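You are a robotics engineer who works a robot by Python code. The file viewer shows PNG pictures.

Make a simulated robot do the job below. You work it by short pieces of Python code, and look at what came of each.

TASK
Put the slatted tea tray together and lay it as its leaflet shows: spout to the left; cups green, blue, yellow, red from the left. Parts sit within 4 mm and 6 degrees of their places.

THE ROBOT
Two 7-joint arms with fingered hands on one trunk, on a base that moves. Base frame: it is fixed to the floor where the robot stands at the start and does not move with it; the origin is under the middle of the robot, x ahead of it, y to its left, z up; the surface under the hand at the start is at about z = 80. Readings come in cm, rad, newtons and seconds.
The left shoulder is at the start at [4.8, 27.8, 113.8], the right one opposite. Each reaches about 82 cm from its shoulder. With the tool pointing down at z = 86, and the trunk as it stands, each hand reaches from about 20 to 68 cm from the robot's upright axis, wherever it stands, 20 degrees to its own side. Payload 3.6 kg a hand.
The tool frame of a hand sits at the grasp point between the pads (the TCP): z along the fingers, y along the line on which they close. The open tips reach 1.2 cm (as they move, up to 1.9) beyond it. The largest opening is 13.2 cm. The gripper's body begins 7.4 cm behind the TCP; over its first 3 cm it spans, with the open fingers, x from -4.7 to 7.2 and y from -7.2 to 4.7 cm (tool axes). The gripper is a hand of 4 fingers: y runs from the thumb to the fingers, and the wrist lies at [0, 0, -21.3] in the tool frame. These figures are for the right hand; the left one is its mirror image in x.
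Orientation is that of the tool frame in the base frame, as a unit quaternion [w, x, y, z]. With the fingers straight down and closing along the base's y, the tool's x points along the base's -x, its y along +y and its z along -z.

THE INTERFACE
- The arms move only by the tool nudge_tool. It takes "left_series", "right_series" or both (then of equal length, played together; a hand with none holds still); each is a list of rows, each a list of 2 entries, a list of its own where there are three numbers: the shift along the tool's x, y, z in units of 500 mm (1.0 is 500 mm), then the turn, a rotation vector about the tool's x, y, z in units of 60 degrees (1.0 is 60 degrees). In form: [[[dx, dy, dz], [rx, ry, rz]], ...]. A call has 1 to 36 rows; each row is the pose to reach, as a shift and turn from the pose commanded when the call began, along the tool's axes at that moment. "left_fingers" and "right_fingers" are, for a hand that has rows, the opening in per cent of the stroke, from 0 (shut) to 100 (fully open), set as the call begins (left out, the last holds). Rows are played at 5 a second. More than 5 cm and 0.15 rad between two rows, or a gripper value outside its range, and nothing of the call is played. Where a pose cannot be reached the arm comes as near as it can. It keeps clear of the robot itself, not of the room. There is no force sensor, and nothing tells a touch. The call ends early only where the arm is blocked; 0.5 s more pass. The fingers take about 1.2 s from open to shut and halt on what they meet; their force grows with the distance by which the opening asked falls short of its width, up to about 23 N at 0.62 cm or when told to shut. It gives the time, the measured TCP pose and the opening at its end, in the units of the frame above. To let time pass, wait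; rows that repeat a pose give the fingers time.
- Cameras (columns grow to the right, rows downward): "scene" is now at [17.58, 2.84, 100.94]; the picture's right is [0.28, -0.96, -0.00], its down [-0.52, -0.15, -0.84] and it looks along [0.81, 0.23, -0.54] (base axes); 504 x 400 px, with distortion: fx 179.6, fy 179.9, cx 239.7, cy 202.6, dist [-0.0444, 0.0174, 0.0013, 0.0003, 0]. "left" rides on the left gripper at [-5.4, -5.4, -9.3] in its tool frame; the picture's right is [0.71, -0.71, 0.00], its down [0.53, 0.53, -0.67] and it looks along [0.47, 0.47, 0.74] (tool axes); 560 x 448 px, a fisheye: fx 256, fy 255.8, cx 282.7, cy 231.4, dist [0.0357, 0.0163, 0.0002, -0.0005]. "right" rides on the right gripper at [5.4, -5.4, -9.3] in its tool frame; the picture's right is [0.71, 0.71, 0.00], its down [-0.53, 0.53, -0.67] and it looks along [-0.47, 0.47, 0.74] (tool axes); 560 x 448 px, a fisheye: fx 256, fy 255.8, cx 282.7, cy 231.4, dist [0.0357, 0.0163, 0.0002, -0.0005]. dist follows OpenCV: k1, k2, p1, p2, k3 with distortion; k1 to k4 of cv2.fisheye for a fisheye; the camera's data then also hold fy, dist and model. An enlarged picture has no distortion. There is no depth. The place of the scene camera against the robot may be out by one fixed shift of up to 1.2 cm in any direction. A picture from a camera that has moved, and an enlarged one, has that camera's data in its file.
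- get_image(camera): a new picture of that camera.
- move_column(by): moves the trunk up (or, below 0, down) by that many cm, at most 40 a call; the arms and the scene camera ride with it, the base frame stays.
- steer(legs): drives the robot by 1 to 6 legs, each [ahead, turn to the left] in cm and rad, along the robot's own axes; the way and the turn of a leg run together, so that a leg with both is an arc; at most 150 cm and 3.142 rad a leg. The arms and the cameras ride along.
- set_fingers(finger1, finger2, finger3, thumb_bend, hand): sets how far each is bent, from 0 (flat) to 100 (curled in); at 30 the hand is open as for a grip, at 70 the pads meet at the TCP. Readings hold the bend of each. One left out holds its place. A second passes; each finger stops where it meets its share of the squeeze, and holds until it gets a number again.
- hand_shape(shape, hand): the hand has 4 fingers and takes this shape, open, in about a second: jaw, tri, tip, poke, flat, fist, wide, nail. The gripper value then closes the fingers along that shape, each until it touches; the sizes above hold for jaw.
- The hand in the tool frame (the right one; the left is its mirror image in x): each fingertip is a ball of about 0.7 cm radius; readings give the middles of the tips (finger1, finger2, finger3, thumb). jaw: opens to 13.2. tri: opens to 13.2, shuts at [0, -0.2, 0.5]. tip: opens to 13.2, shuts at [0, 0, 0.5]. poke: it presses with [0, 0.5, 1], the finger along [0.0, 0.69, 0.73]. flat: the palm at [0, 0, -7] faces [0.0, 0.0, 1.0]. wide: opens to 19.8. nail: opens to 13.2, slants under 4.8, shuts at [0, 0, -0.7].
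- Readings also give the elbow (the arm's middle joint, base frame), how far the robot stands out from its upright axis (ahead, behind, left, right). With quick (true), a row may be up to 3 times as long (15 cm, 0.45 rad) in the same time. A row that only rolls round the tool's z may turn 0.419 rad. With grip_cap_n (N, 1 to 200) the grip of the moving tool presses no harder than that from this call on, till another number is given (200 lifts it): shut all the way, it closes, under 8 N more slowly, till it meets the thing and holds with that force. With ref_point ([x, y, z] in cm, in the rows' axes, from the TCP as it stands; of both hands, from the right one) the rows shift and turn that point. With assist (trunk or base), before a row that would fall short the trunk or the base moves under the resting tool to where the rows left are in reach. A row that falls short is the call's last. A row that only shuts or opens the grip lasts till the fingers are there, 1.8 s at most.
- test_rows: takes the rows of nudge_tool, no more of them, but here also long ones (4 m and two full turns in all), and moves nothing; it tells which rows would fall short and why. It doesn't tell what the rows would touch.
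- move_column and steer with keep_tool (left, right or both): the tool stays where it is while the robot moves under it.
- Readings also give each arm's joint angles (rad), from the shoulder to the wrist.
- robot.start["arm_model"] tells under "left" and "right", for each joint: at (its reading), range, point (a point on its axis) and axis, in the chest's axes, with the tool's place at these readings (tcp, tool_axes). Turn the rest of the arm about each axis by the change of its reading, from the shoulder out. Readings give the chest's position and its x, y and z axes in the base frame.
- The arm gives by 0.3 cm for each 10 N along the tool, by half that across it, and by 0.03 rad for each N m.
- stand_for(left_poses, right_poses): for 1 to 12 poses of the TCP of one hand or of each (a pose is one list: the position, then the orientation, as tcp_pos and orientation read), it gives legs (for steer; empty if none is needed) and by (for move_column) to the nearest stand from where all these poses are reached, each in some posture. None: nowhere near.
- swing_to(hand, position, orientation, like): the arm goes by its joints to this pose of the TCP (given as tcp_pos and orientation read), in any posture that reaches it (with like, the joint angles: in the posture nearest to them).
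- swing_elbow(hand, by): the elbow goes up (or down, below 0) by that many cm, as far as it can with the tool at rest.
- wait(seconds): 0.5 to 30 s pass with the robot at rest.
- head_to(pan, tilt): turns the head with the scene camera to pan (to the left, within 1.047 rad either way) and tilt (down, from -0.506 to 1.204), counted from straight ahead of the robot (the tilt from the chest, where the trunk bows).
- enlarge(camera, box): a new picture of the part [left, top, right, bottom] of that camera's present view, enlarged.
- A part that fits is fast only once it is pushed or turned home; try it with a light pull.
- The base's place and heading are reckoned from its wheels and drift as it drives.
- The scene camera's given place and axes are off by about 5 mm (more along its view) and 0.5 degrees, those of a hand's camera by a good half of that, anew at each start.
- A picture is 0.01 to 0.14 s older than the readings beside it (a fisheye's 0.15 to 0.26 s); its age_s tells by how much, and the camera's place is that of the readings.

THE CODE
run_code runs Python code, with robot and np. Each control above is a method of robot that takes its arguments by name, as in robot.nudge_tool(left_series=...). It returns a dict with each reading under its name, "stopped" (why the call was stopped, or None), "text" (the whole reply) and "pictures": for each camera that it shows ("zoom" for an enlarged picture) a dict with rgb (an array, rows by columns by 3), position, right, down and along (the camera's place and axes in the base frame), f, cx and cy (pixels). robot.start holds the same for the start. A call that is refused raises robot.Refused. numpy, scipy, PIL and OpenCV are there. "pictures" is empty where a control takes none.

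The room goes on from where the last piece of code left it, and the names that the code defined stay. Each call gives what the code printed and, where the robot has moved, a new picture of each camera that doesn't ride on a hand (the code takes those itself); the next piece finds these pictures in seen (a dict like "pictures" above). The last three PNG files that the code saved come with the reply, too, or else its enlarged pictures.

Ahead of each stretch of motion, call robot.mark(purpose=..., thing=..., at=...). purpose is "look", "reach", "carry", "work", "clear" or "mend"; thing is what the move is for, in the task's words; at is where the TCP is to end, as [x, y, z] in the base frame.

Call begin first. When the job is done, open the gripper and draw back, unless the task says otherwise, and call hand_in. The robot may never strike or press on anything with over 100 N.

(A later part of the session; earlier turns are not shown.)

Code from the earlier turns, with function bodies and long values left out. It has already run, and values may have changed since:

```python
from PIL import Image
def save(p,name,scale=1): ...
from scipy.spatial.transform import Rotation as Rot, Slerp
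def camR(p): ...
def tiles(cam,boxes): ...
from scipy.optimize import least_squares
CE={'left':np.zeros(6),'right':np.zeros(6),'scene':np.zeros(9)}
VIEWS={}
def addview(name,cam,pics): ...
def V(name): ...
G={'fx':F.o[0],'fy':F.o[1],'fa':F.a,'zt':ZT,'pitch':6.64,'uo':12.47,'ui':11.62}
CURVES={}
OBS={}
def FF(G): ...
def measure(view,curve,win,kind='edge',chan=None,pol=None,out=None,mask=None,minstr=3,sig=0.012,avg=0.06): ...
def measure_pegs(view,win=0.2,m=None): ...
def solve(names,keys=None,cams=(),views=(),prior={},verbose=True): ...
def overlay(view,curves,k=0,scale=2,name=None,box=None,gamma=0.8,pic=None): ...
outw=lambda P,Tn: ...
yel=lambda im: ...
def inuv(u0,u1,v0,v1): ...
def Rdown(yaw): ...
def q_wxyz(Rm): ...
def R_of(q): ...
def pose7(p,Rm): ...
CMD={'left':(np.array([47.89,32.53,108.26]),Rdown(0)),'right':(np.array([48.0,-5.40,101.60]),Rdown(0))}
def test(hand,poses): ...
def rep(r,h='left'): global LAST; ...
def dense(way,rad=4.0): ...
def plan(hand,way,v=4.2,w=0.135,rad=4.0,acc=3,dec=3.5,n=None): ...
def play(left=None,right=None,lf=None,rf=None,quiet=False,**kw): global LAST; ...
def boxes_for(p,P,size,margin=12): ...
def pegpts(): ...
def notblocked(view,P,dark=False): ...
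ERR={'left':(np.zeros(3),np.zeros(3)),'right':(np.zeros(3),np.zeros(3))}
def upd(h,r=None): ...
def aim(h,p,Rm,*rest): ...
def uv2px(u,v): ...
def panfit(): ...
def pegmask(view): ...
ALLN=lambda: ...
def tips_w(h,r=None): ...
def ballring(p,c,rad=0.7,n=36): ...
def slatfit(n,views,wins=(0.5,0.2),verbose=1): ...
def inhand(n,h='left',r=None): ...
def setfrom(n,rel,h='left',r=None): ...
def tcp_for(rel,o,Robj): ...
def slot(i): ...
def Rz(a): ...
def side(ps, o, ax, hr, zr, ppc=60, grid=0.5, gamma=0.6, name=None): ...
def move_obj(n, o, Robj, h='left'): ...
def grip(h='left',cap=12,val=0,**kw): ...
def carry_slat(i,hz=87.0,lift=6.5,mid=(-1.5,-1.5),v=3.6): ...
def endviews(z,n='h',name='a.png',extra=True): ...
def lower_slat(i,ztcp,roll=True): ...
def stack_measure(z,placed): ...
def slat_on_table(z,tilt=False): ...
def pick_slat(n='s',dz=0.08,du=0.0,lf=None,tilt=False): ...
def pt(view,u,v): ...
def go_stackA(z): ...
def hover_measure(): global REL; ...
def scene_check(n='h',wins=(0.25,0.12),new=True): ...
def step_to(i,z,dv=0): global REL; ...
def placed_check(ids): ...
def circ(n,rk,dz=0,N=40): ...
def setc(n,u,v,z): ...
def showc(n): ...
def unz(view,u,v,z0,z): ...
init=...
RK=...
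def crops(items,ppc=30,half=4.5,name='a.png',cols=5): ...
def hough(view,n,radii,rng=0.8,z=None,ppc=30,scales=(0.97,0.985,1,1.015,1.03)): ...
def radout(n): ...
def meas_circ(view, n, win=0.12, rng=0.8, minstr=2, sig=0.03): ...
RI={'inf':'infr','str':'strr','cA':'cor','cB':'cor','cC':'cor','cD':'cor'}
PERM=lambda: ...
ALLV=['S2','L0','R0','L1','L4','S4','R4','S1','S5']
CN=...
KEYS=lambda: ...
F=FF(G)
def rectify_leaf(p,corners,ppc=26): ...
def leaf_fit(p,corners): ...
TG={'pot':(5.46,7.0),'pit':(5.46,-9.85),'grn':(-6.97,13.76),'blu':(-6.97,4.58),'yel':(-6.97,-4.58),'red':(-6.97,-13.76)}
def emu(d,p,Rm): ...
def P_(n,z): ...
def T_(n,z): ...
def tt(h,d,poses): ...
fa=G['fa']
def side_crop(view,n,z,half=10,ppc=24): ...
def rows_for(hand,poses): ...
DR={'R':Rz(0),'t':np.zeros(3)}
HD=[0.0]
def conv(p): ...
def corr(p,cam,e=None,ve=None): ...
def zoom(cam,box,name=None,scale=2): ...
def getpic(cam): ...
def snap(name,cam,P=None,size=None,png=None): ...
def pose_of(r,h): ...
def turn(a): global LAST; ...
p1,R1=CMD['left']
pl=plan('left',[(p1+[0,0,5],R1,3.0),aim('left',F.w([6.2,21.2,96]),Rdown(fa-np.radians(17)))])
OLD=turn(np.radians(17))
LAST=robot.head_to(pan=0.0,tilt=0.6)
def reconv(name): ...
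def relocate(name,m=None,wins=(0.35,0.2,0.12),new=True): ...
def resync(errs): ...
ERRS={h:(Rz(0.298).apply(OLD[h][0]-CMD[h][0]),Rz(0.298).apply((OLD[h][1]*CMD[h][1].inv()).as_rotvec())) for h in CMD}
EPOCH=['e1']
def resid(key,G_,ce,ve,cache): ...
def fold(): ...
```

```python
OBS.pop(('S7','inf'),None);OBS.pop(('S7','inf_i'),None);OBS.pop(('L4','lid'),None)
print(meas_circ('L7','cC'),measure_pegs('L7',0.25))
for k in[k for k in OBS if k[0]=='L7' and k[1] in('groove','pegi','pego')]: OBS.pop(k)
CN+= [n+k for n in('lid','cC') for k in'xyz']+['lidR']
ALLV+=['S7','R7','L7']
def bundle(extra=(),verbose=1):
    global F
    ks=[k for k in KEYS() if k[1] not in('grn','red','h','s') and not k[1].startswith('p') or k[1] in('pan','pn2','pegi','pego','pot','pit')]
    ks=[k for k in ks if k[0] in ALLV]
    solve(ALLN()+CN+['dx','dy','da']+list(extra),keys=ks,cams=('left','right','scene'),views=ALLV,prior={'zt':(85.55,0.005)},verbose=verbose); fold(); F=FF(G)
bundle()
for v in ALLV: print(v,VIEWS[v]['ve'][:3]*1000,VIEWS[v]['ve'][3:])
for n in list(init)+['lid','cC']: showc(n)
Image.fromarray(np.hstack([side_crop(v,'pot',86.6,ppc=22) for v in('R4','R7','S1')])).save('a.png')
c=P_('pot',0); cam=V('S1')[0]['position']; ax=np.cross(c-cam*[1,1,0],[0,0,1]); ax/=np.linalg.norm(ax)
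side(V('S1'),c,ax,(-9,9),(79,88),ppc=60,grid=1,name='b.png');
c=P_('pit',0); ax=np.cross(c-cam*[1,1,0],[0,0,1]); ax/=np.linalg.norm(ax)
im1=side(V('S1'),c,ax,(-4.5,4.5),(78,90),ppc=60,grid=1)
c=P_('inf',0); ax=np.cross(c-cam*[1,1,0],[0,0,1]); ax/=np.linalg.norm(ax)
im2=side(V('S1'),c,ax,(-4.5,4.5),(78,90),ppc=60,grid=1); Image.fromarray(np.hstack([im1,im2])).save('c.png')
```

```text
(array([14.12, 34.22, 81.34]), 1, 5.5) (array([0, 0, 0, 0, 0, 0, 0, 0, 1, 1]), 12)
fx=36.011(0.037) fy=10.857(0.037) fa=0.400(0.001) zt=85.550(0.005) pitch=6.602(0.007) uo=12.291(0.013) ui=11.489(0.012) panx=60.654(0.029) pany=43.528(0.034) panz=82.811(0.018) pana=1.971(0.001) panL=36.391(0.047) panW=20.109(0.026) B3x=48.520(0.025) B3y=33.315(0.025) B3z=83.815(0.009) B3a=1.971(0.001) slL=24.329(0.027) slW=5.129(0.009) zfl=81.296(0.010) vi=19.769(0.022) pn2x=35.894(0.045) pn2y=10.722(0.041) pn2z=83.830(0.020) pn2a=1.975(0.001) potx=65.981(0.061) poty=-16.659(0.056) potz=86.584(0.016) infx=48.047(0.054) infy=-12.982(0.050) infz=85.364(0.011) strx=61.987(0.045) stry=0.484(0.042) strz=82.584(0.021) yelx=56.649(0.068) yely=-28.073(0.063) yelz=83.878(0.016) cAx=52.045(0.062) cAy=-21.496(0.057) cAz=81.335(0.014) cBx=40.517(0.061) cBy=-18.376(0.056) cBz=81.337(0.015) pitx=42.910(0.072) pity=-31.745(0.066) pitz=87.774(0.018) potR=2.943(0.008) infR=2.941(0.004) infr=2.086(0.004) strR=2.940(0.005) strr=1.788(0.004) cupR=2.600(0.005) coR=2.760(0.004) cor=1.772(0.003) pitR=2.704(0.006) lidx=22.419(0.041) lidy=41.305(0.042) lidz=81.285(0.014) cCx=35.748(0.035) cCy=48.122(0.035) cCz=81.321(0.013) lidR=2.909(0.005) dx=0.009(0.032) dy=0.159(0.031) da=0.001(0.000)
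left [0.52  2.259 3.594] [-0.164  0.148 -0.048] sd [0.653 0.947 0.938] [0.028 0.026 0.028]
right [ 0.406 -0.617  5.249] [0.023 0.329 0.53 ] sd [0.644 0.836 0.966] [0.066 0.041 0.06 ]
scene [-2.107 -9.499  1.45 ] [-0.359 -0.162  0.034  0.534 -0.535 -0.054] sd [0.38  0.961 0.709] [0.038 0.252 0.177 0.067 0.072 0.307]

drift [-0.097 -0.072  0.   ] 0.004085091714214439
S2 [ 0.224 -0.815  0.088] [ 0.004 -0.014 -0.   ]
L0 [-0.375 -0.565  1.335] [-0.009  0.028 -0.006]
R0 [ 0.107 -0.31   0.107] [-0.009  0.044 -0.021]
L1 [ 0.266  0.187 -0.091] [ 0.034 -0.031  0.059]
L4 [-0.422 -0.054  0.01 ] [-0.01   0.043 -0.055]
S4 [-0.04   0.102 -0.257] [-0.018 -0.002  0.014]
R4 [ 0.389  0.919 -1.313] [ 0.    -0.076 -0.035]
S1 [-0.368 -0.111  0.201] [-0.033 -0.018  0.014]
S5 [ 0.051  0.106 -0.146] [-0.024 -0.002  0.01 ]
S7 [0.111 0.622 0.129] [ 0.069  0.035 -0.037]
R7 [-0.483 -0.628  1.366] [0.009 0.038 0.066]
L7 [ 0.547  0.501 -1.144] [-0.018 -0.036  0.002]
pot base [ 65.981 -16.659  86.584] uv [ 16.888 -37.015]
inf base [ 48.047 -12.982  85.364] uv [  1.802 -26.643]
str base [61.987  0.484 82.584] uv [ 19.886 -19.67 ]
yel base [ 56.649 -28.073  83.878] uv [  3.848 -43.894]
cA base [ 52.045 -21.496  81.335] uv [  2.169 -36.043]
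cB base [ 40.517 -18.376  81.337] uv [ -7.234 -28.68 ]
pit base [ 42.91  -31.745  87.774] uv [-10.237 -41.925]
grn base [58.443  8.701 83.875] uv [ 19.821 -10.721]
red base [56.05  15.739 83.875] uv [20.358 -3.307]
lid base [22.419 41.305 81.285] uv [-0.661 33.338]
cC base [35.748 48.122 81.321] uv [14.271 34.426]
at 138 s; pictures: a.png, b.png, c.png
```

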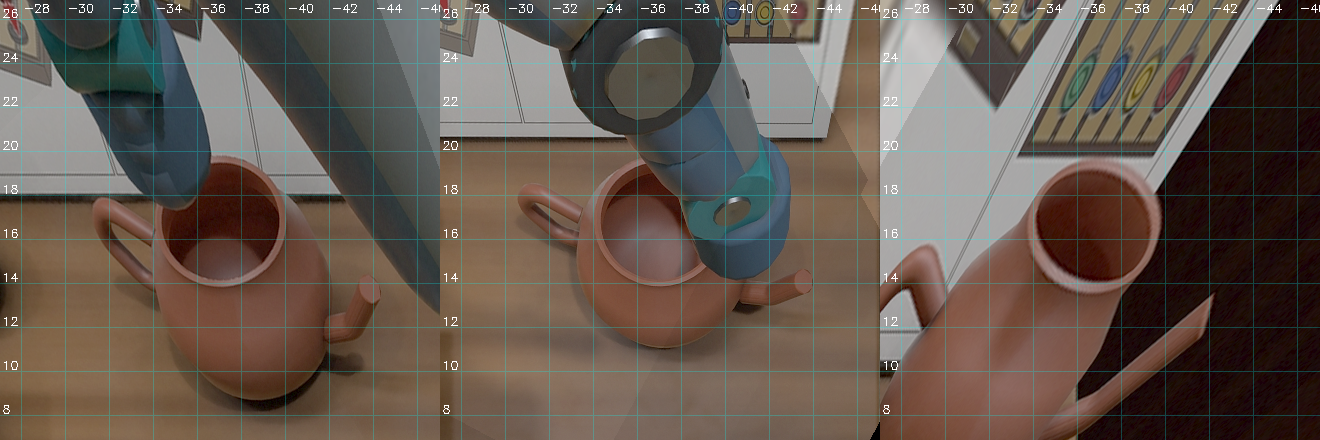

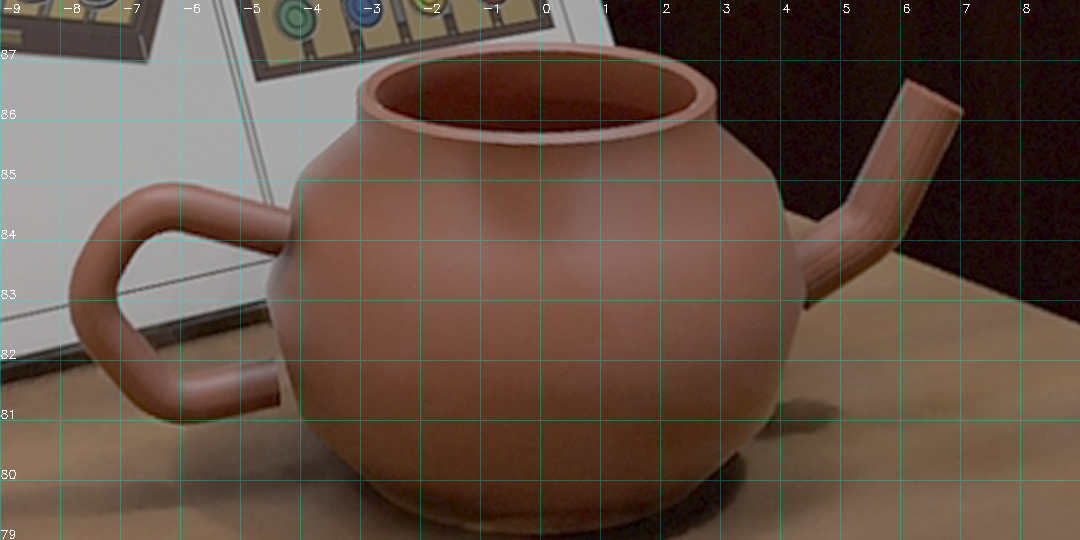

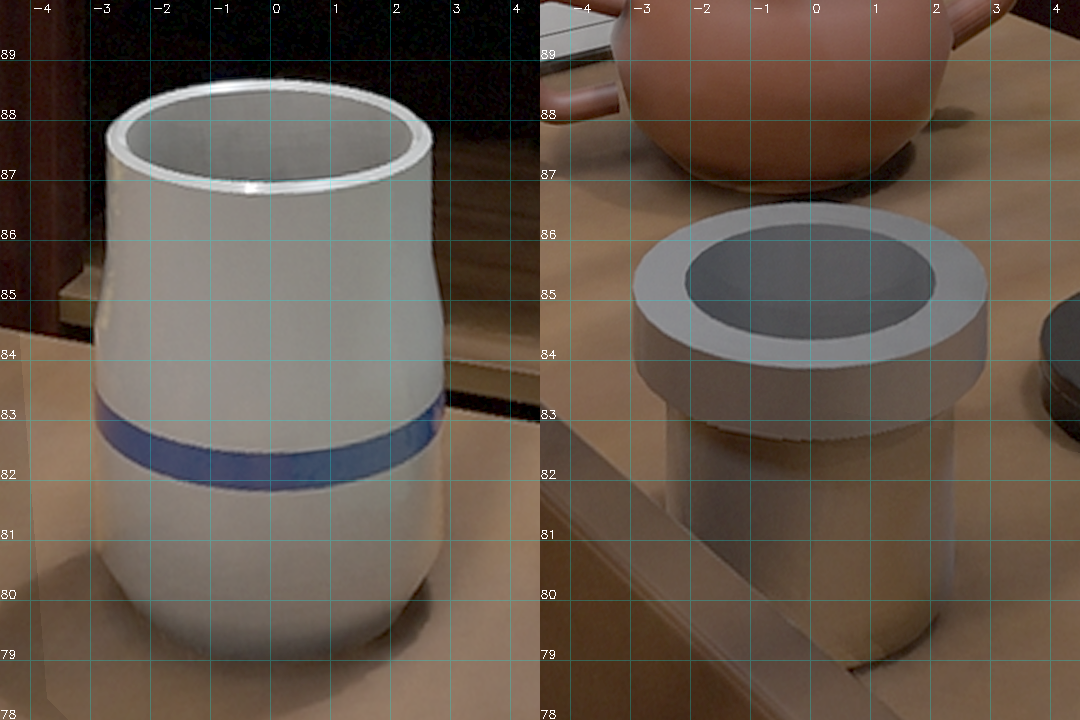

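```python
fa=G['fa']; R_=lambda a: Rdown(G['fa']+np.radians(a))
def go(h,way,check=True,lf=None,**kw):
    pk={k:kw.pop(k) for k in list(kw) if k in('v','w','rad','acc','dec','n')}
    pl=plan(h,way,**pk)
    if check:
        t=test(h,pl if len(pl)<=36 else pl[1::2]+[pl[-1]]).split('\n')[0]; assert t.startswith('every'),t
    r=play(**{h:pl,h[0]+'f':lf},**kw); upd(h); return r
def odo(p): return [float(x) for x in DR['R'].inv().apply(np.array(p)-DR['t'])]
def mark(purpose,thing,p): robot.mark(purpose=purpose,thing=thing,at=odo(p))
def look(name,h,objs,extra=None,png=None):
    P=[CURVES[n](G)[0] for n in objs]+([extra] if extra is not None else [])
    snap(name,h,np.vstack(P),png=png); VIEWS[name]['epoch']=EPOCH[0]
upd('right'); mark('reach','teapot',P_('pot',83.2))
go('right',[aim('right',P_('pot',96)+F.R@[-1,1,0],R_(19.1)),aim('right',P_('pot',90),R_(19.1))],v=3.5)
look('R8','right',['pot','str','inf'],F.w([[13.65,-43.7,86.6],[20,-30,84]]))
print([meas_circ('R8',n) for n in('pot','str')])
overlay('R8',['pot','str','inf','grn'],k=-1,name='a.png'); Image.fromarray(side_crop('R8','pot',86.58,ppc=40)).save('b.png')
```

```text
right N=9 t=140.2 pos [ 65.934 -16.667  89.89 ] uv [ 16.842 -37.004] err [-0.164  0.013  0.19 ] mrad [ 2.8  3.2 -3.4] w 13.19 
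  tips [[7.2, 0.07, 0.49], [0.04, 7.28, 0.49], [-7.17, 0.0, 0.47], [-0.09, -7.25, 0.52]] bend [30.0, 30.0, 30.0, 30.0] j [1.309, 0.913, -1.127, 1.14, -1.637, 1.564, 1.614] chest [1.46, -1.0, 112.07]
[(array([ 16.92, -37.05,  86.58]), 1, 3.6), (array([ 19.91, -19.48,  82.34]), 0.985, 5.5)]
at 140 s; pictures: scene, a.png, b.png
```

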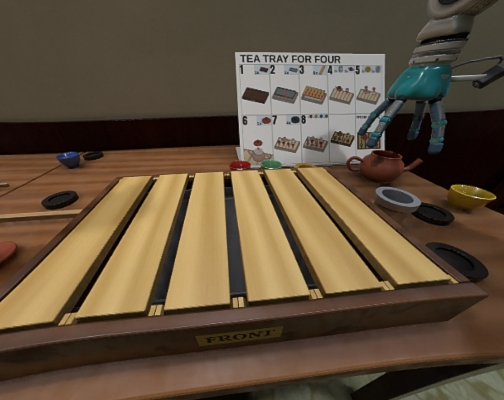

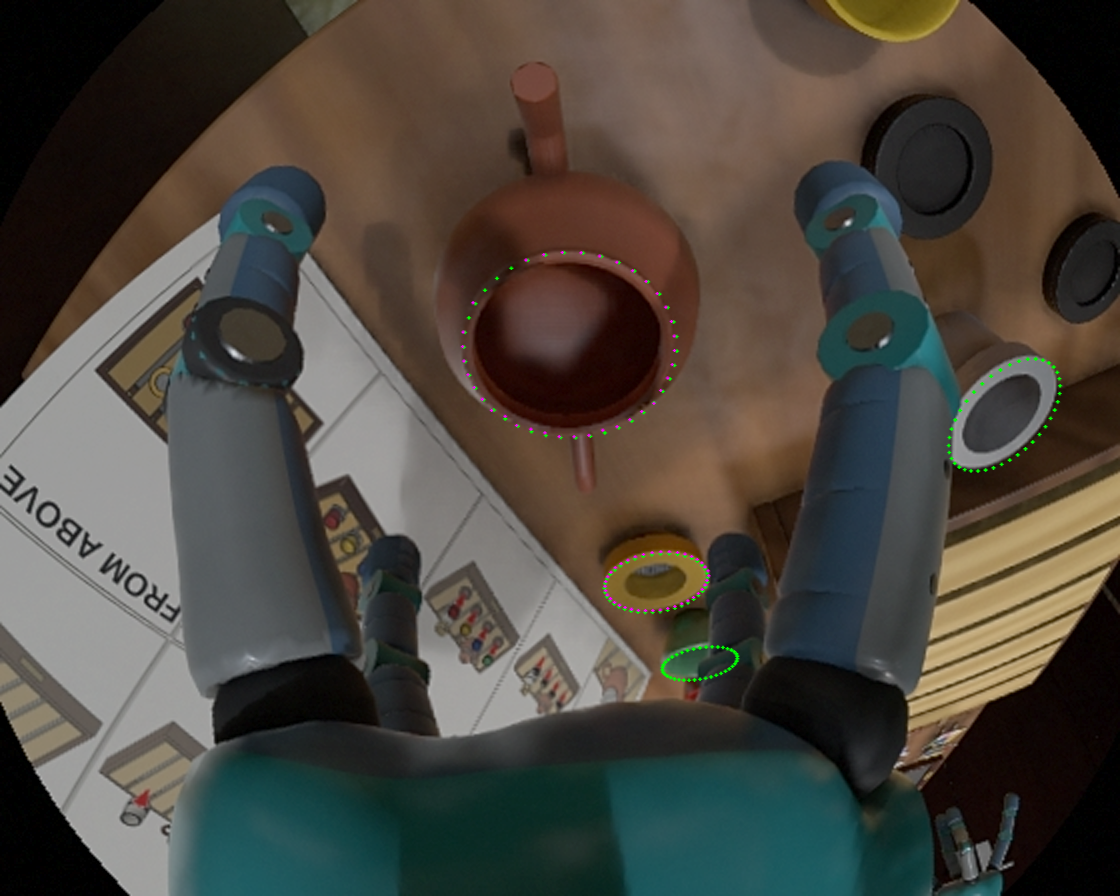

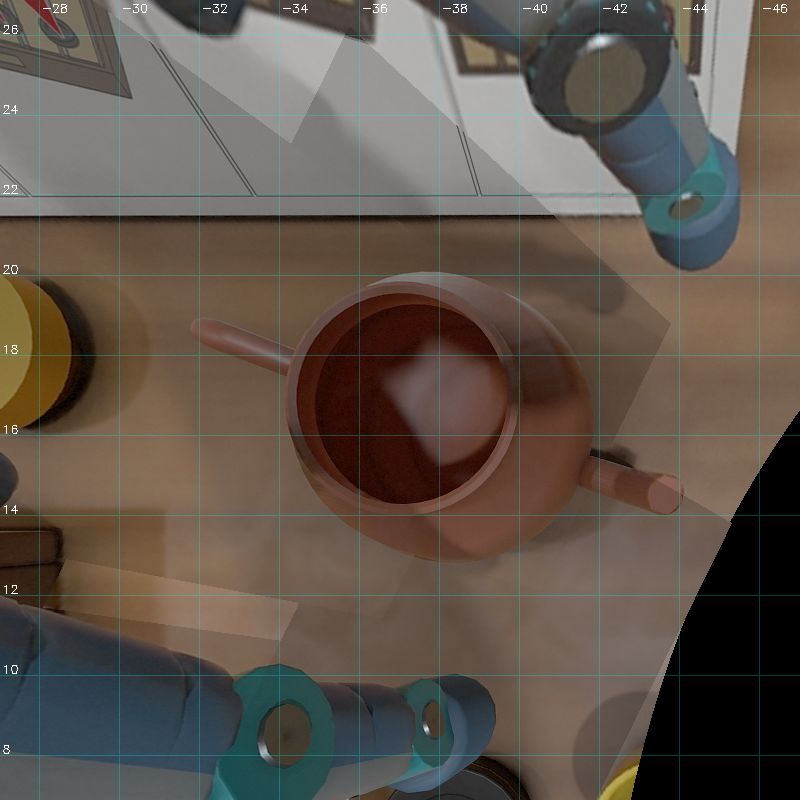

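```python
def descend_check(h,n,p,Rg,view='tmp',lf=None,tol=0.6,v=2.2):
    e0=ERR[h][0].copy(); go(h,[aim(h,p,Rg)],v=v,lf=lf,check=False)
    assert np.abs(ERR[h][0]-e0).max()<0.35,'hand stopped short'
    look(view,h,[n]); c,s,q=meas_circ(view,n); print('seen',c,s,q)
    assert np.linalg.norm(c[:2]-F.l(P_(n,0))[:2])<tol and q>2.5,'thing moved'
descend_check('right','pot',P_('pot',83.2),R_(21))
r=grip('right',cap=16)
look('Rh','right',['pot'],F.w([[14.5,-43.65,85.9]]),png='a.png'); print(meas_circ('Rh','pot'))
Image.fromarray(side_crop('Rh','pot',86.0,ppc=40)).save('b.png')
```

```text
right N=7 t=141.9 pos [ 65.974 -16.617  83.2  ] uv [ 16.898 -36.974] err [-0.171  0.054  0.19 ] mrad [8.  1.  3.4] w 13.19 
  tips [[7.2, 0.07, 0.49], [0.04, 7.28, 0.49], [-7.17, 0.0, 0.47], [-0.09, -7.25, 0.52]] bend [30.0, 30.0, 30.0, 30.0] j [1.22, 0.855, -1.161, 1.086, -1.682, 1.445, 1.552] chest [1.46, -1.02, 112.07]
seen [ 16.93 -37.19  86.5 ] 0.985 4.8
right N=1 t=145.4 pos [ 66.074 -16.637  83.18 ] uv [ 16.982 -37.031] err [-0.071  0.034  0.17 ] mrad [8.  1.  3.4] w 7.96 
  tips [[4.82, 0.0, 0.51], [-0.03, 4.69, 0.47], [-4.62, -0.05, 0.53], [0.03, -4.61, 0.52]] bend [45.0, 46.0, 46.0, 46.0] j [1.22, 0.857, -1.159, 1.089, -1.682, 1.447, 1.553] chest [1.48, -1.01, 112.07]
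(array([ 16.95, -36.65,  86.58]), 1, 4.9)
at 145 s; pictures: scene, a.png, b.png
```

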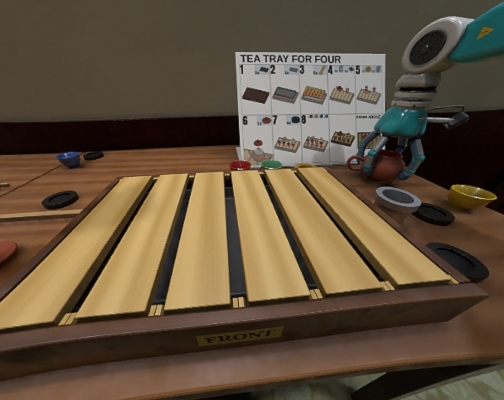

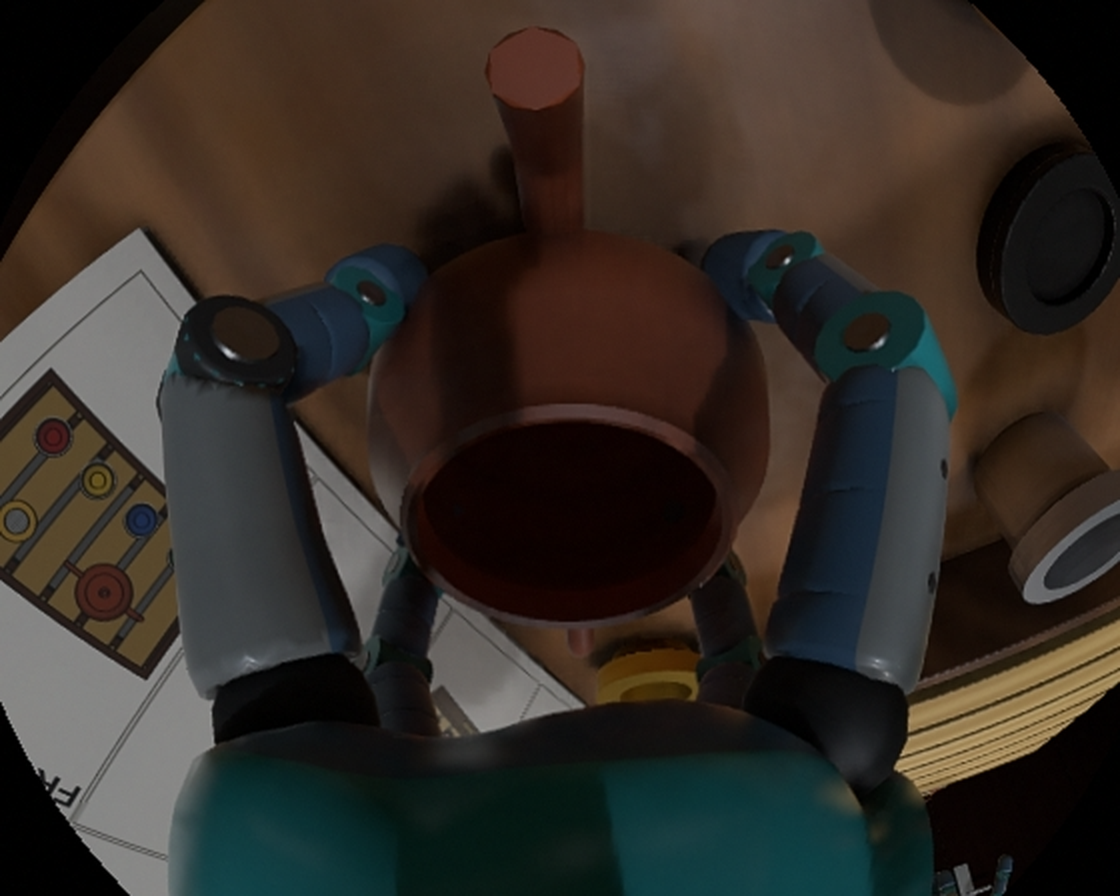

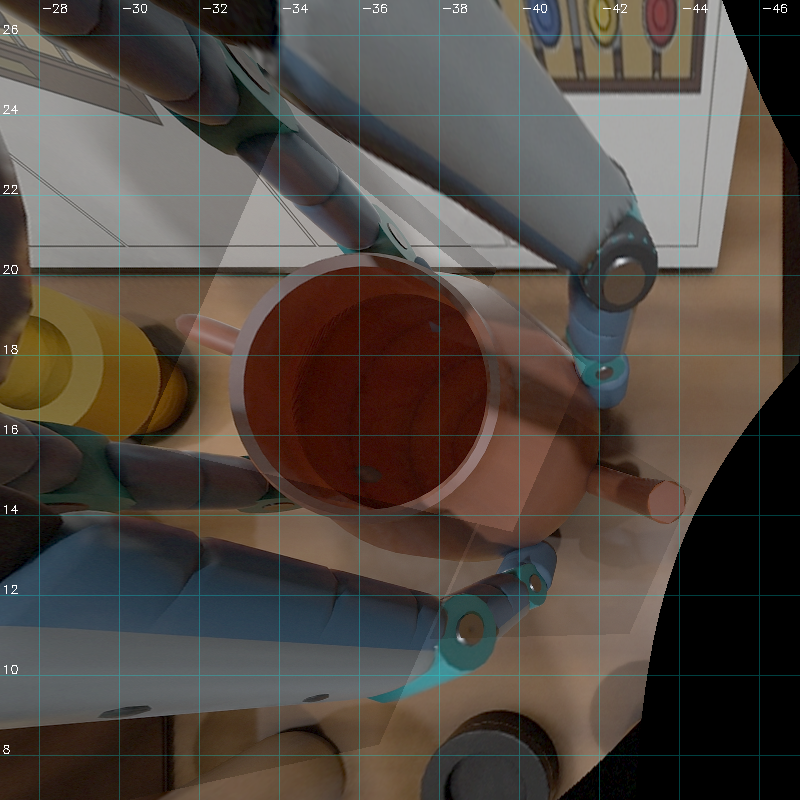

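```python
upd('right'); p1,R1=CMD['right']; mark('carry','teapot',T_('pot',89))
tp=T_('pot',0)
way=[(np.r_[p1[:2],92],R1*Rz(np.radians(-4)),3.0),aim('right',F.w([11,-17,93]),R_(120),8.0),aim('right',tp+[0,0,92.5],R_(218),2.0),aim('right',tp+[0,0,89.8],R_(222.6))]
go('right',way,v=3.5,w=0.14)
print(len(plan('right',[CMD['right']])))
def circ3(n,rk,dz=0,N=48):
    def fn(G):
        t=np.linspace(0,2*np.pi,N,endpoint=False); M=Rot.from_rotvec([G[n+'tx'],G[n+'ty'],0]).as_matrix(); c=np.array([G[n+'x'],G[n+'y'],G[n+'z']])
        return c+np.stack([G[rk]*np.cos(t),G[rk]*np.sin(t),0*t+(G[dz] if isinstance(dz,str) else dz)],1)@M.T,np.stack([-np.sin(t),np.cos(t),0*t],1)@M.T
    return fn
def held(n,rk,rik,dz,h):
    p,_=pose_of(LAST,h); G.update({n+'x':p[0],n+'y':p[1],n+'z':p[2]+dz,n+'tx':0.,n+'ty':0.})
    CURVES[n]=circ3(n,rk); RK[n]=rk
    if rik: CURVES[n+'_i']=circ3(n,rik); RI[n]=rik
    else: RI.pop(n,None); CURVES.pop(n+'_i',None)
G['potr']=2.67
held('q','potR','potr',3.4,'right')
look('Rh','right',['q'],np.vstack([pegpts(),F.w([[5.46,14,92.5]])])); look('Sh','scene',['q'],np.vstack([pegpts(),F.w([[5.46,14,92.5],[5.46,-1,89],[5.46,7,86]])]))
overlay('Rh',['q','q_i','groove'],k=-1,name='a.png'); overlay('Sh',['q','groove'],k=-1,name='b.png'); crops([('Rh','q'),('Sh','q')],ppc=60,cols=2,name='c.png')
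```

```text
right N=30 t=152.6 pos [38.222 19.401 90.08 ] uv [5.364 7.009] err [-0.163  0.005  0.45 ] mrad [ 3.5  0.5 -1.3] w 7.96 
  tips [[4.82, 0.0, 0.51], [-0.03, 4.69, 0.47], [-4.62, -0.05, 0.53], [0.03, -4.61, 0.52]] bend [45.0, 46.0, 46.0, 46.0] j [1.595, 0.12, -1.267, 1.241, -1.637, 1.564, -0.993] chest [1.47, -1.0, 112.07]
1
at 153 s; pictures: scene, a.png, b.png, c.png
```

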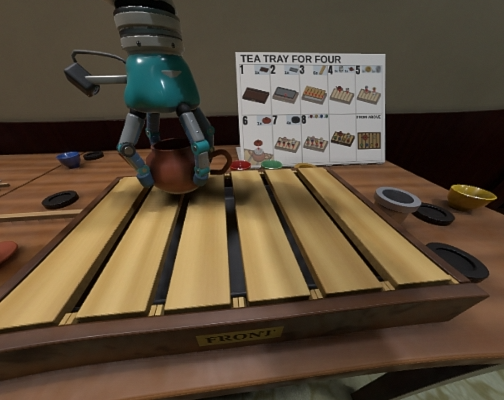

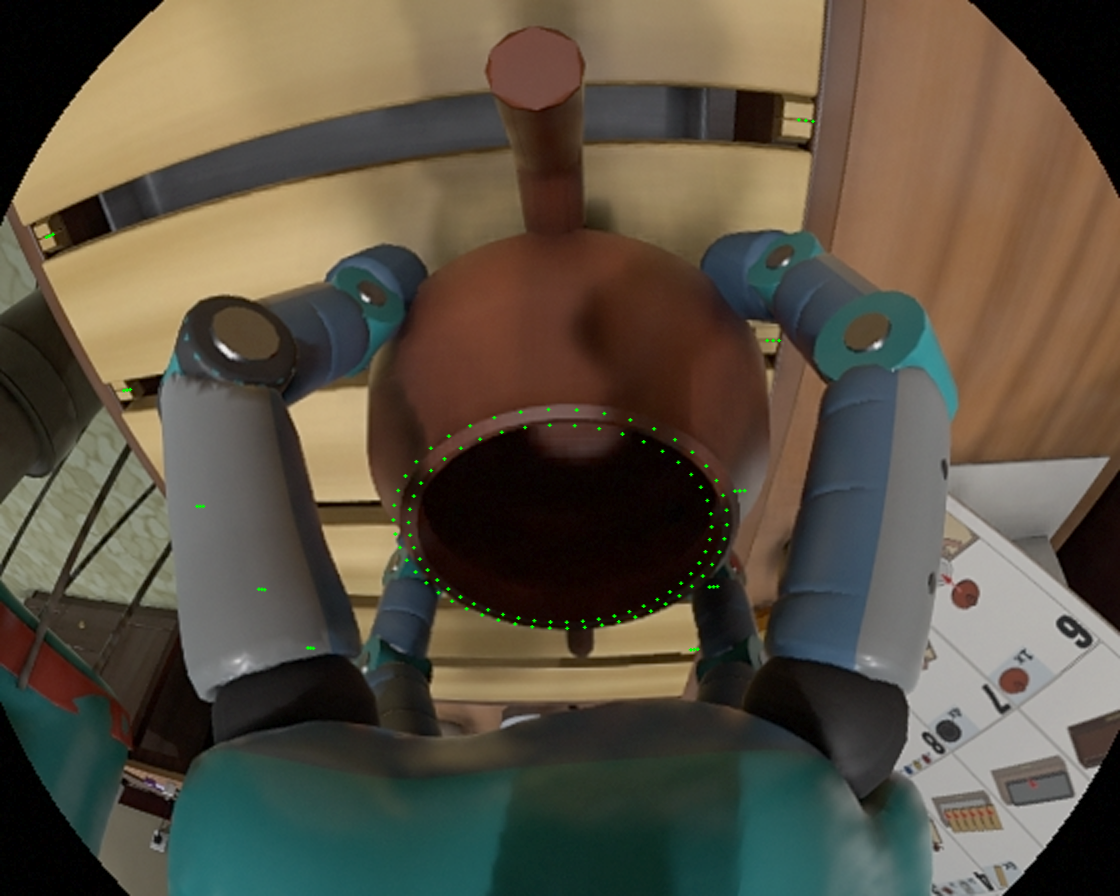

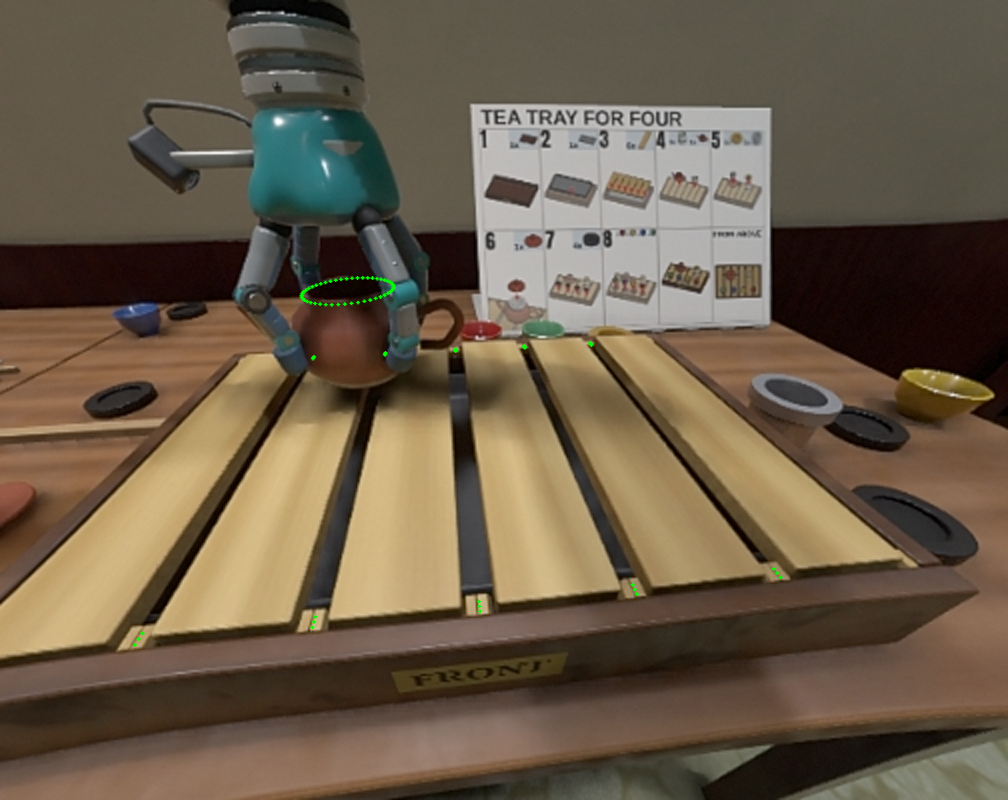

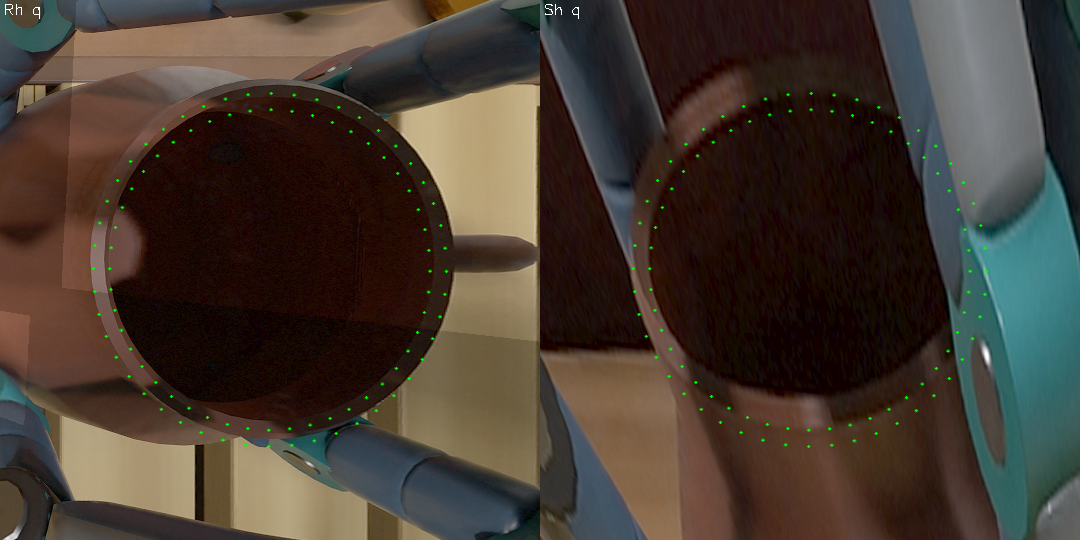

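```python
def keepview(src,dst):
    VIEWS[dst]=VIEWS[src]; VIEWS[src]=dict(VIEWS[dst]); ALLV.append(dst)
VPRI=np.r_[[0.0009]*3,[0.04]*3]
keepview('Rh','R9'); m=np.zeros(10,bool); m[[4,3,9,8]]=True
for win in(0.3,0.15):
    print(measure_pegs('R9',win,m)); bundle(verbose=0)
print(CE,VIEWS['R9']['ve']); print([(k[1],np.round(resid(k,G,CE,{},{}),2)) for k in OBS if k[0]=='R9'])
def fit_held(n,views,wins=(0.3,0.15,0.08),tilt=True,pegs={},minstr=2):
    for v,m in pegs.items():
        measure_pegs(v,0.2,m); VIEWS[v]['pri']=np.r_[[0.0012]*3,[0.07]*3]; solve([],keys=[k for k in OBS if k[0]==v and k[1] in('groove','pegi','pego')],views=[v],verbose=0)
    cs=[n]+([n+'_i'] if n+'_i' in CURVES else [])
    for win in wins:
        for v in views:
            for c in cs: measure(v,c,win,'edge',minstr=minstr,sig=0.03)
        solve([n+k for k in(['x','y','z']+(['tx','ty'] if tilt else []))],keys=[(v,c) for v in views for c in cs],verbose=win==wins[-1],prior={n+'tx':(0,0.05),n+'ty':(0,0.05)} if tilt else {})
    showc(n)
    if tilt: print('tilt deg (about u, v)',np.degrees(F.R.T@[G[n+'tx'],G[n+'ty'],0])[:2])
VIEWS['Rh']['pics']=VIEWS['R9']['pics']; VIEWS['Rh']['ve']=VIEWS['R9']['ve'].copy()
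w=F.w([5.55,6.95,0]); G['qx'],G['qy'],G['qz']=w[0],w[1],93.5
FRONT=np.r_[[False]*5,[True]*5]
fit_held('q',['Rh','Sh'],wins=(0.13,0.1,0.08),pegs={'Sh':pegmask('Sh')})
crops([('Rh','q'),('Sh','q')],ppc=60,cols=2,name='c.png'); Image.fromarray(side_crop('Rh','q',92.85,ppc=40)).save('b.png')
```

```text
(array([0, 0, 0, 1, 1, 0, 0, 0, 1, 1]), 28)
drift [-0.059 -0.043  0.   ] 0.018541116934651908
(array([0, 0, 0, 1, 1, 0, 0, 0, 1, 1]), 27)
drift [-0.059 -0.042  0.   ] 0.01686408466485057
{'left': array([ 0.   ,  0.001,  0.005, -0.149,  0.147, -0.02 ]), 'right': array([ 0.001, -0.001,  0.006,  0.16 ,  0.298,  0.544]), 'scene': array([-0.002, -0.008,  0.003, -0.339, -0.128,  0.047,  0.483, -0.43 , -0.031])} [ 0.     0.    -0.     0.022 -0.02   0.023]
[('groove', array([-0.  , -0.  , -0.  , -0.01, -0.  ,  0.  , -0.  , -0.  , -0.  ,  0.  ,  0.  , -0.  ])), ('pegi', array([ 0.  ,  0.  ,  0.01,  0.01, -0.01,  0.  ,  0.  ])), ('pego', array([-0.02, -0.01, -0.  , -0.  ,  0.  ,  0.  ,  0.  ,  0.  ]))]
qx=38.351(0.008) qy=19.437(0.007) qz=93.510(0.004) qtx=-0.003(0.002) qty=0.006(0.002)
Rh/q:33,0.031 Rh/q_i:22,0.024 Sh/q:34,0.035 Sh/q_i:43,0.020
q base [38.351 19.437 93.51 ] uv [5.514 6.938]
tilt deg (about u, v) [-0.034  0.367]
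at 153 s; pictures: c.png, b.png
```

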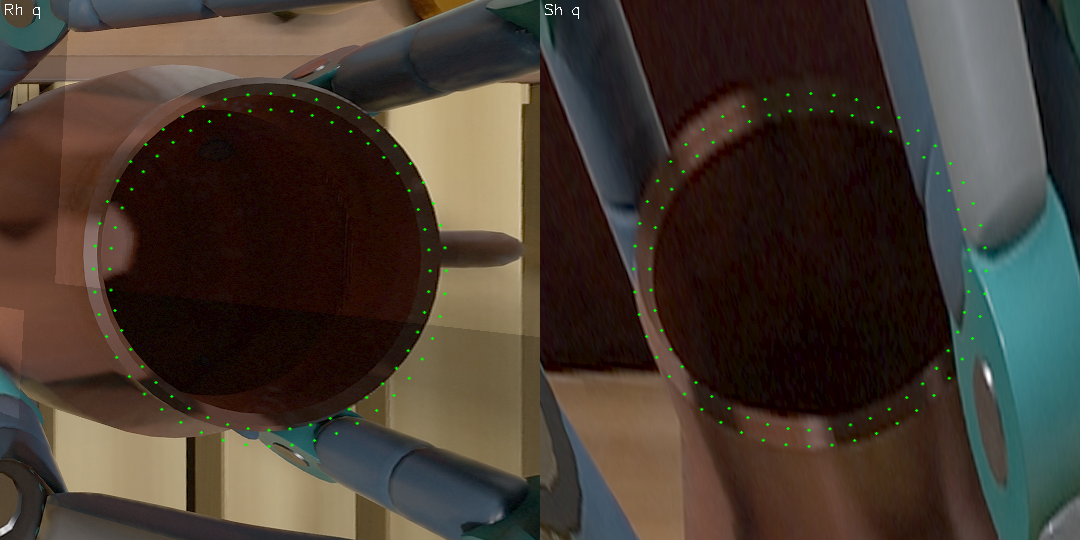

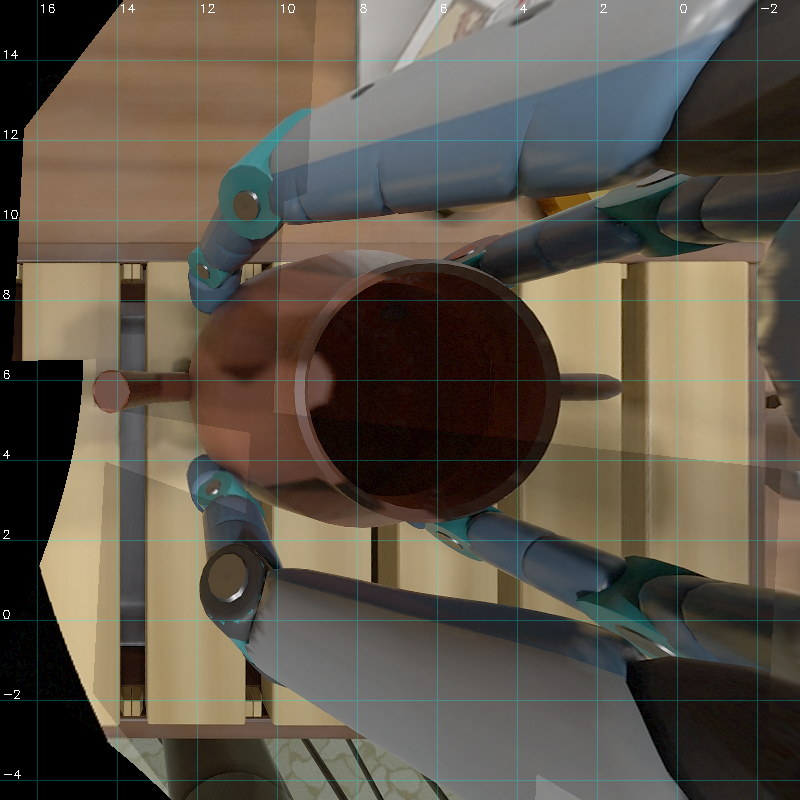

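```python
def fit_held(n,views,tilt=True,pegs={},minstr=1.5,rng=0.8,png='c.png',zprior=None):
    for v,m in pegs.items():
        measure_pegs(v,0.2,m); VIEWS[v]['pri']=np.r_[[0.0012]*3,[0.07]*3]; solve([],keys=[k for k in OBS if k[0]==v and k[1] in('groove','pegi','pego')],views=[v],verbose=0)
    cs=[n]+([n+'_i'] if n+'_i' in CURVES else []); names=[n+k for k in(['x','y','z']+(['tx','ty'] if tilt else []))]
    pri={n+'tx':(0,0.03),n+'ty':(0,0.03)} if tilt else {}
    if zprior: pri[n+'z']=zprior
    print([meas_circ(v,n,win=0.1,rng=rng,minstr=minstr) for v in views])
    for it in range(3):
        solve(names,keys=[(v,c) for v in views for c in cs],verbose=it==2,prior=pri)
        if it<2:
            for v in views:
                for c in cs: measure(v,c,0.1,'edge',minstr=minstr,sig=0.03)
    showc(n)
    if tilt: print('tilt deg (about u, v)',np.degrees(F.R.T@[G[n+'tx'],G[n+'ty'],0])[:2])
    if png: crops([(v,n) for v in views],ppc=55,cols=len(views),name=png)
fit_held('q',['Rh','Sh']); print(F.l(pose_of(LAST,'right')[0]))
```

```text
[(array([ 5.78,  7.1 , 93.51]), 1, 4.8), (array([ 6.31,  7.17, 93.3 ]), 0.97, 3.3)]
qx=38.553(0.006) qy=19.630(0.006) qz=93.450(0.004) qtx=-0.020(0.002) qty=0.004(0.002)
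Rh/q:46,0.016 Rh/q_i:41,0.014 Sh/q:43,0.048 Sh/q_i:45,0.014
q base [38.553 19.63  93.45 ] uv [5.775 7.038]
tilt deg (about u, v) [-0.974  0.648]
[ 5.427  6.978 90.08 ]
at 153 s; pictures: c.png
```

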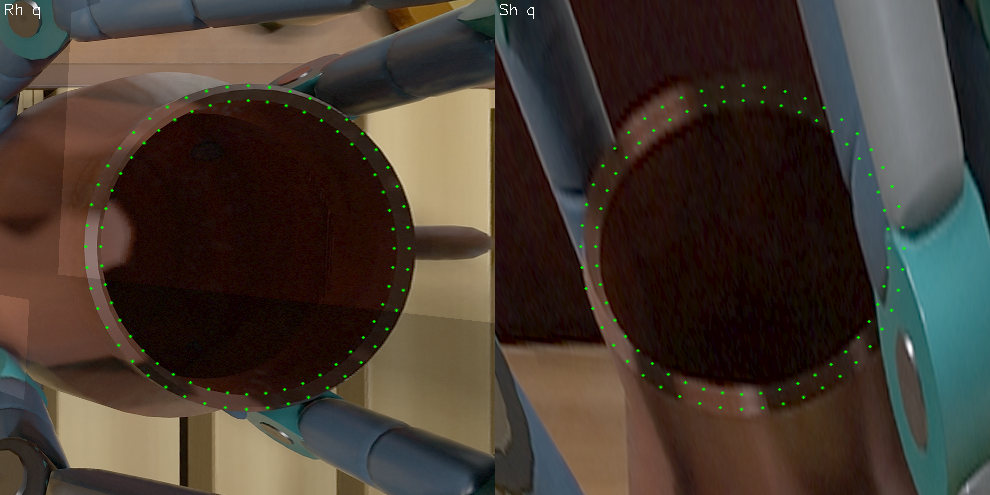

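```python
def set_down(h,n,target,ztop,v=0.35,press=0.05):
    pc,Rc=CMD[h]; d=F.w([*target,ztop])-np.array([G[n+'x'],G[n+'y'],G[n+'z']])
    p0=pose_of(LAST,h)[0]
    way=[(pc+[d[0],d[1],min(d[2]*0.4,0)],Rc,0.2),(pc+d-[0,0,press],Rc)]
    play(**{h:plan(h,way,v=v)}); dp=pose_of(LAST,h)[0]-p0
    for k,x in zip('xyz',dp): G[n+k]+=x
    showc(n)
set_down('right','q',TG['pot'],92.38)
look('Rh','right',['q'],np.vstack([pegpts()[[3,4,8,9]]])); look('Sh','scene',['q'],pegpts())
fit_held('q',['Rh','Sh'],pegs={'Rh':m,'Sh':pegmask('Sh')})
```

```text
right N=7 t=154.5 pos [38.066 19.24  88.89 ] uv [5.175 6.867] err [-0.077 -0.037  0.38 ] mrad [ 3.5  0.5 -1.3] w 7.96 
  tips [[4.82, 0.0, 0.51], [-0.03, 4.69, 0.47], [-4.62, -0.05, 0.53], [0.03, -4.61, 0.52]] bend [45.0, 45.0, 46.0, 46.0] j [1.576, 0.119, -1.283, 1.257, -1.651, 1.546, -0.983] chest [1.47, -1.0, 112.07]
q base [38.363 19.43  92.26 ] uv [5.523 6.928]
[(array([ 5.43,  7.03, 92.34]), 1.015, 5.0), (array([ 5.9 ,  7.13, 92.14]), 0.985, 3.4)]
qx=38.252(0.006) qy=19.446(0.006) qz=92.292(0.004) qtx=-0.013(0.002) qty=0.003(0.002)
Rh/q:44,0.019 Rh/q_i:43,0.009 Sh/q:41,0.051 Sh/q_i:40,0.011
q base [38.252 19.446 92.292] uv [5.427 6.985]
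tilt deg (about u, v) [-0.642  0.44 ]
at 155 s; pictures: scene, c.png
```

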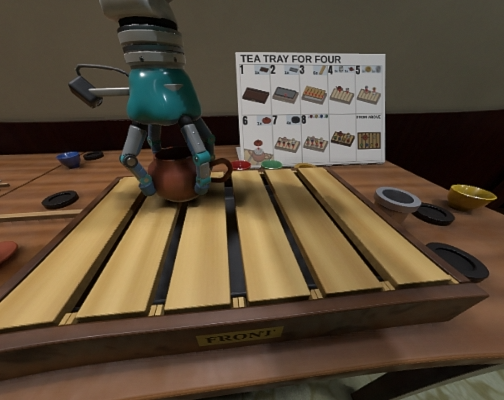

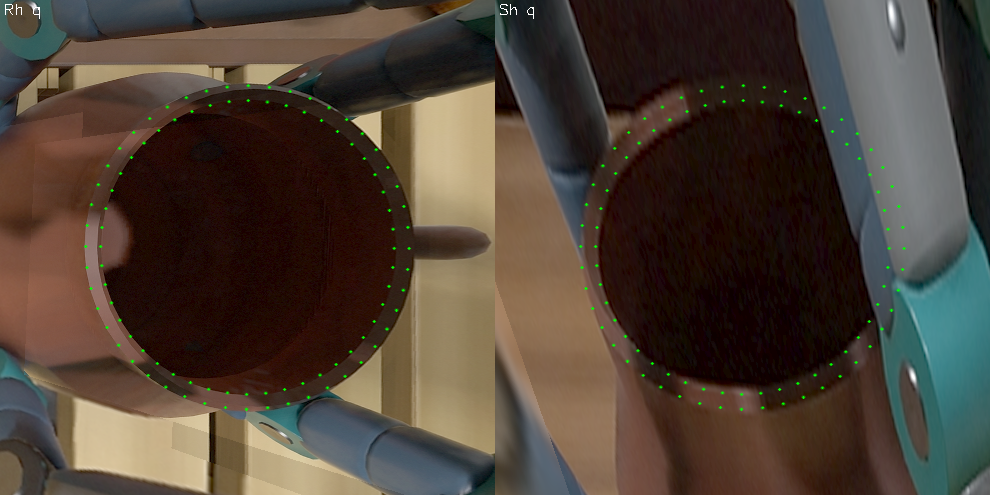

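```python
def release(h,val,rise,dz0=-0.05,hold=3):
    pc,Rc=CMD[h]; return play(**{h:[(pc+[0,0,dz0],Rc)]*hold,h[0]+'f':val},quiet=True)
mark('clear','teapot',T_('pot',96)); release('right',78,0); print(LAST['right_fingertips'])
upd('right'); pc,Rc=CMD['right']; mark('reach','pitcher',P_('pit',86.2))
go('right',[(pc+[0,0,9],Rc,3.0),aim('right',P_('pit',97),R_(222),4.0),aim('right',P_('pit',91.5),R_(222))])
G['pitr']=2.42; CURVES['pit_i']=circ('pit','pitr')
look('Rh','right',['pit','cB','cA','inf']); print(meas_circ('Rh','pit'),meas_circ('Rh','yel'))
overlay('Rh',['pit','cB','cA','inf','yel'],k=-1,name='a.png')
look('Sh','scene',['q'],np.vstack([pegpts(),F.w([[5.46,14,91.8],[5.46,-1,89],[5.46,7,86]])])); VIEWS['Sh']['pri']=np.r_[[0.0012]*3,[0.07]*3]
measure_pegs('Sh',0.2); solve([],keys=[k for k in OBS if k[0]=='Sh'],views=['Sh'],verbose=0)
c=T_('pot',0); cam=V('Sh')[0]['position']; ax=np.cross(c-cam*[1,1,0],[0,0,1]); ax/=np.linalg.norm(ax)
side(V('Sh'),c,ax,(-9,9),(84,94),ppc=60,grid=1,name='b.png');
```

```text
[[5.76, 0.05, 0.61], [-0.03, 5.82, 0.4], [-5.74, -0.02, 0.45], [0.01, -5.75, 0.45]]
right N=19 t=160.5 pos [ 42.741 -31.539  91.39 ] uv [-10.206 -41.751] err [-0.202  0.069  0.15 ] mrad [ 4.1  3.3 -3.3] w 10.11 
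  tips [[5.76, 0.05, 0.61], [-0.03, 5.82, 0.4], [-5.74, -0.02, 0.45], [0.01, -5.75, 0.45]] bend [39.0, 39.0, 39.0, 40.0] j [0.871, 1.803, -0.963, 2.286, -1.47, 1.297, -1.66] chest [1.22, -0.98, 112.28]
(array([-10.24, -42.02,  87.38]), 0.97, 5.5) (array([  2.99, -43.8 ,  84.12]), 1.015, 2.2)
at 161 s; pictures: scene, a.png, b.png
```

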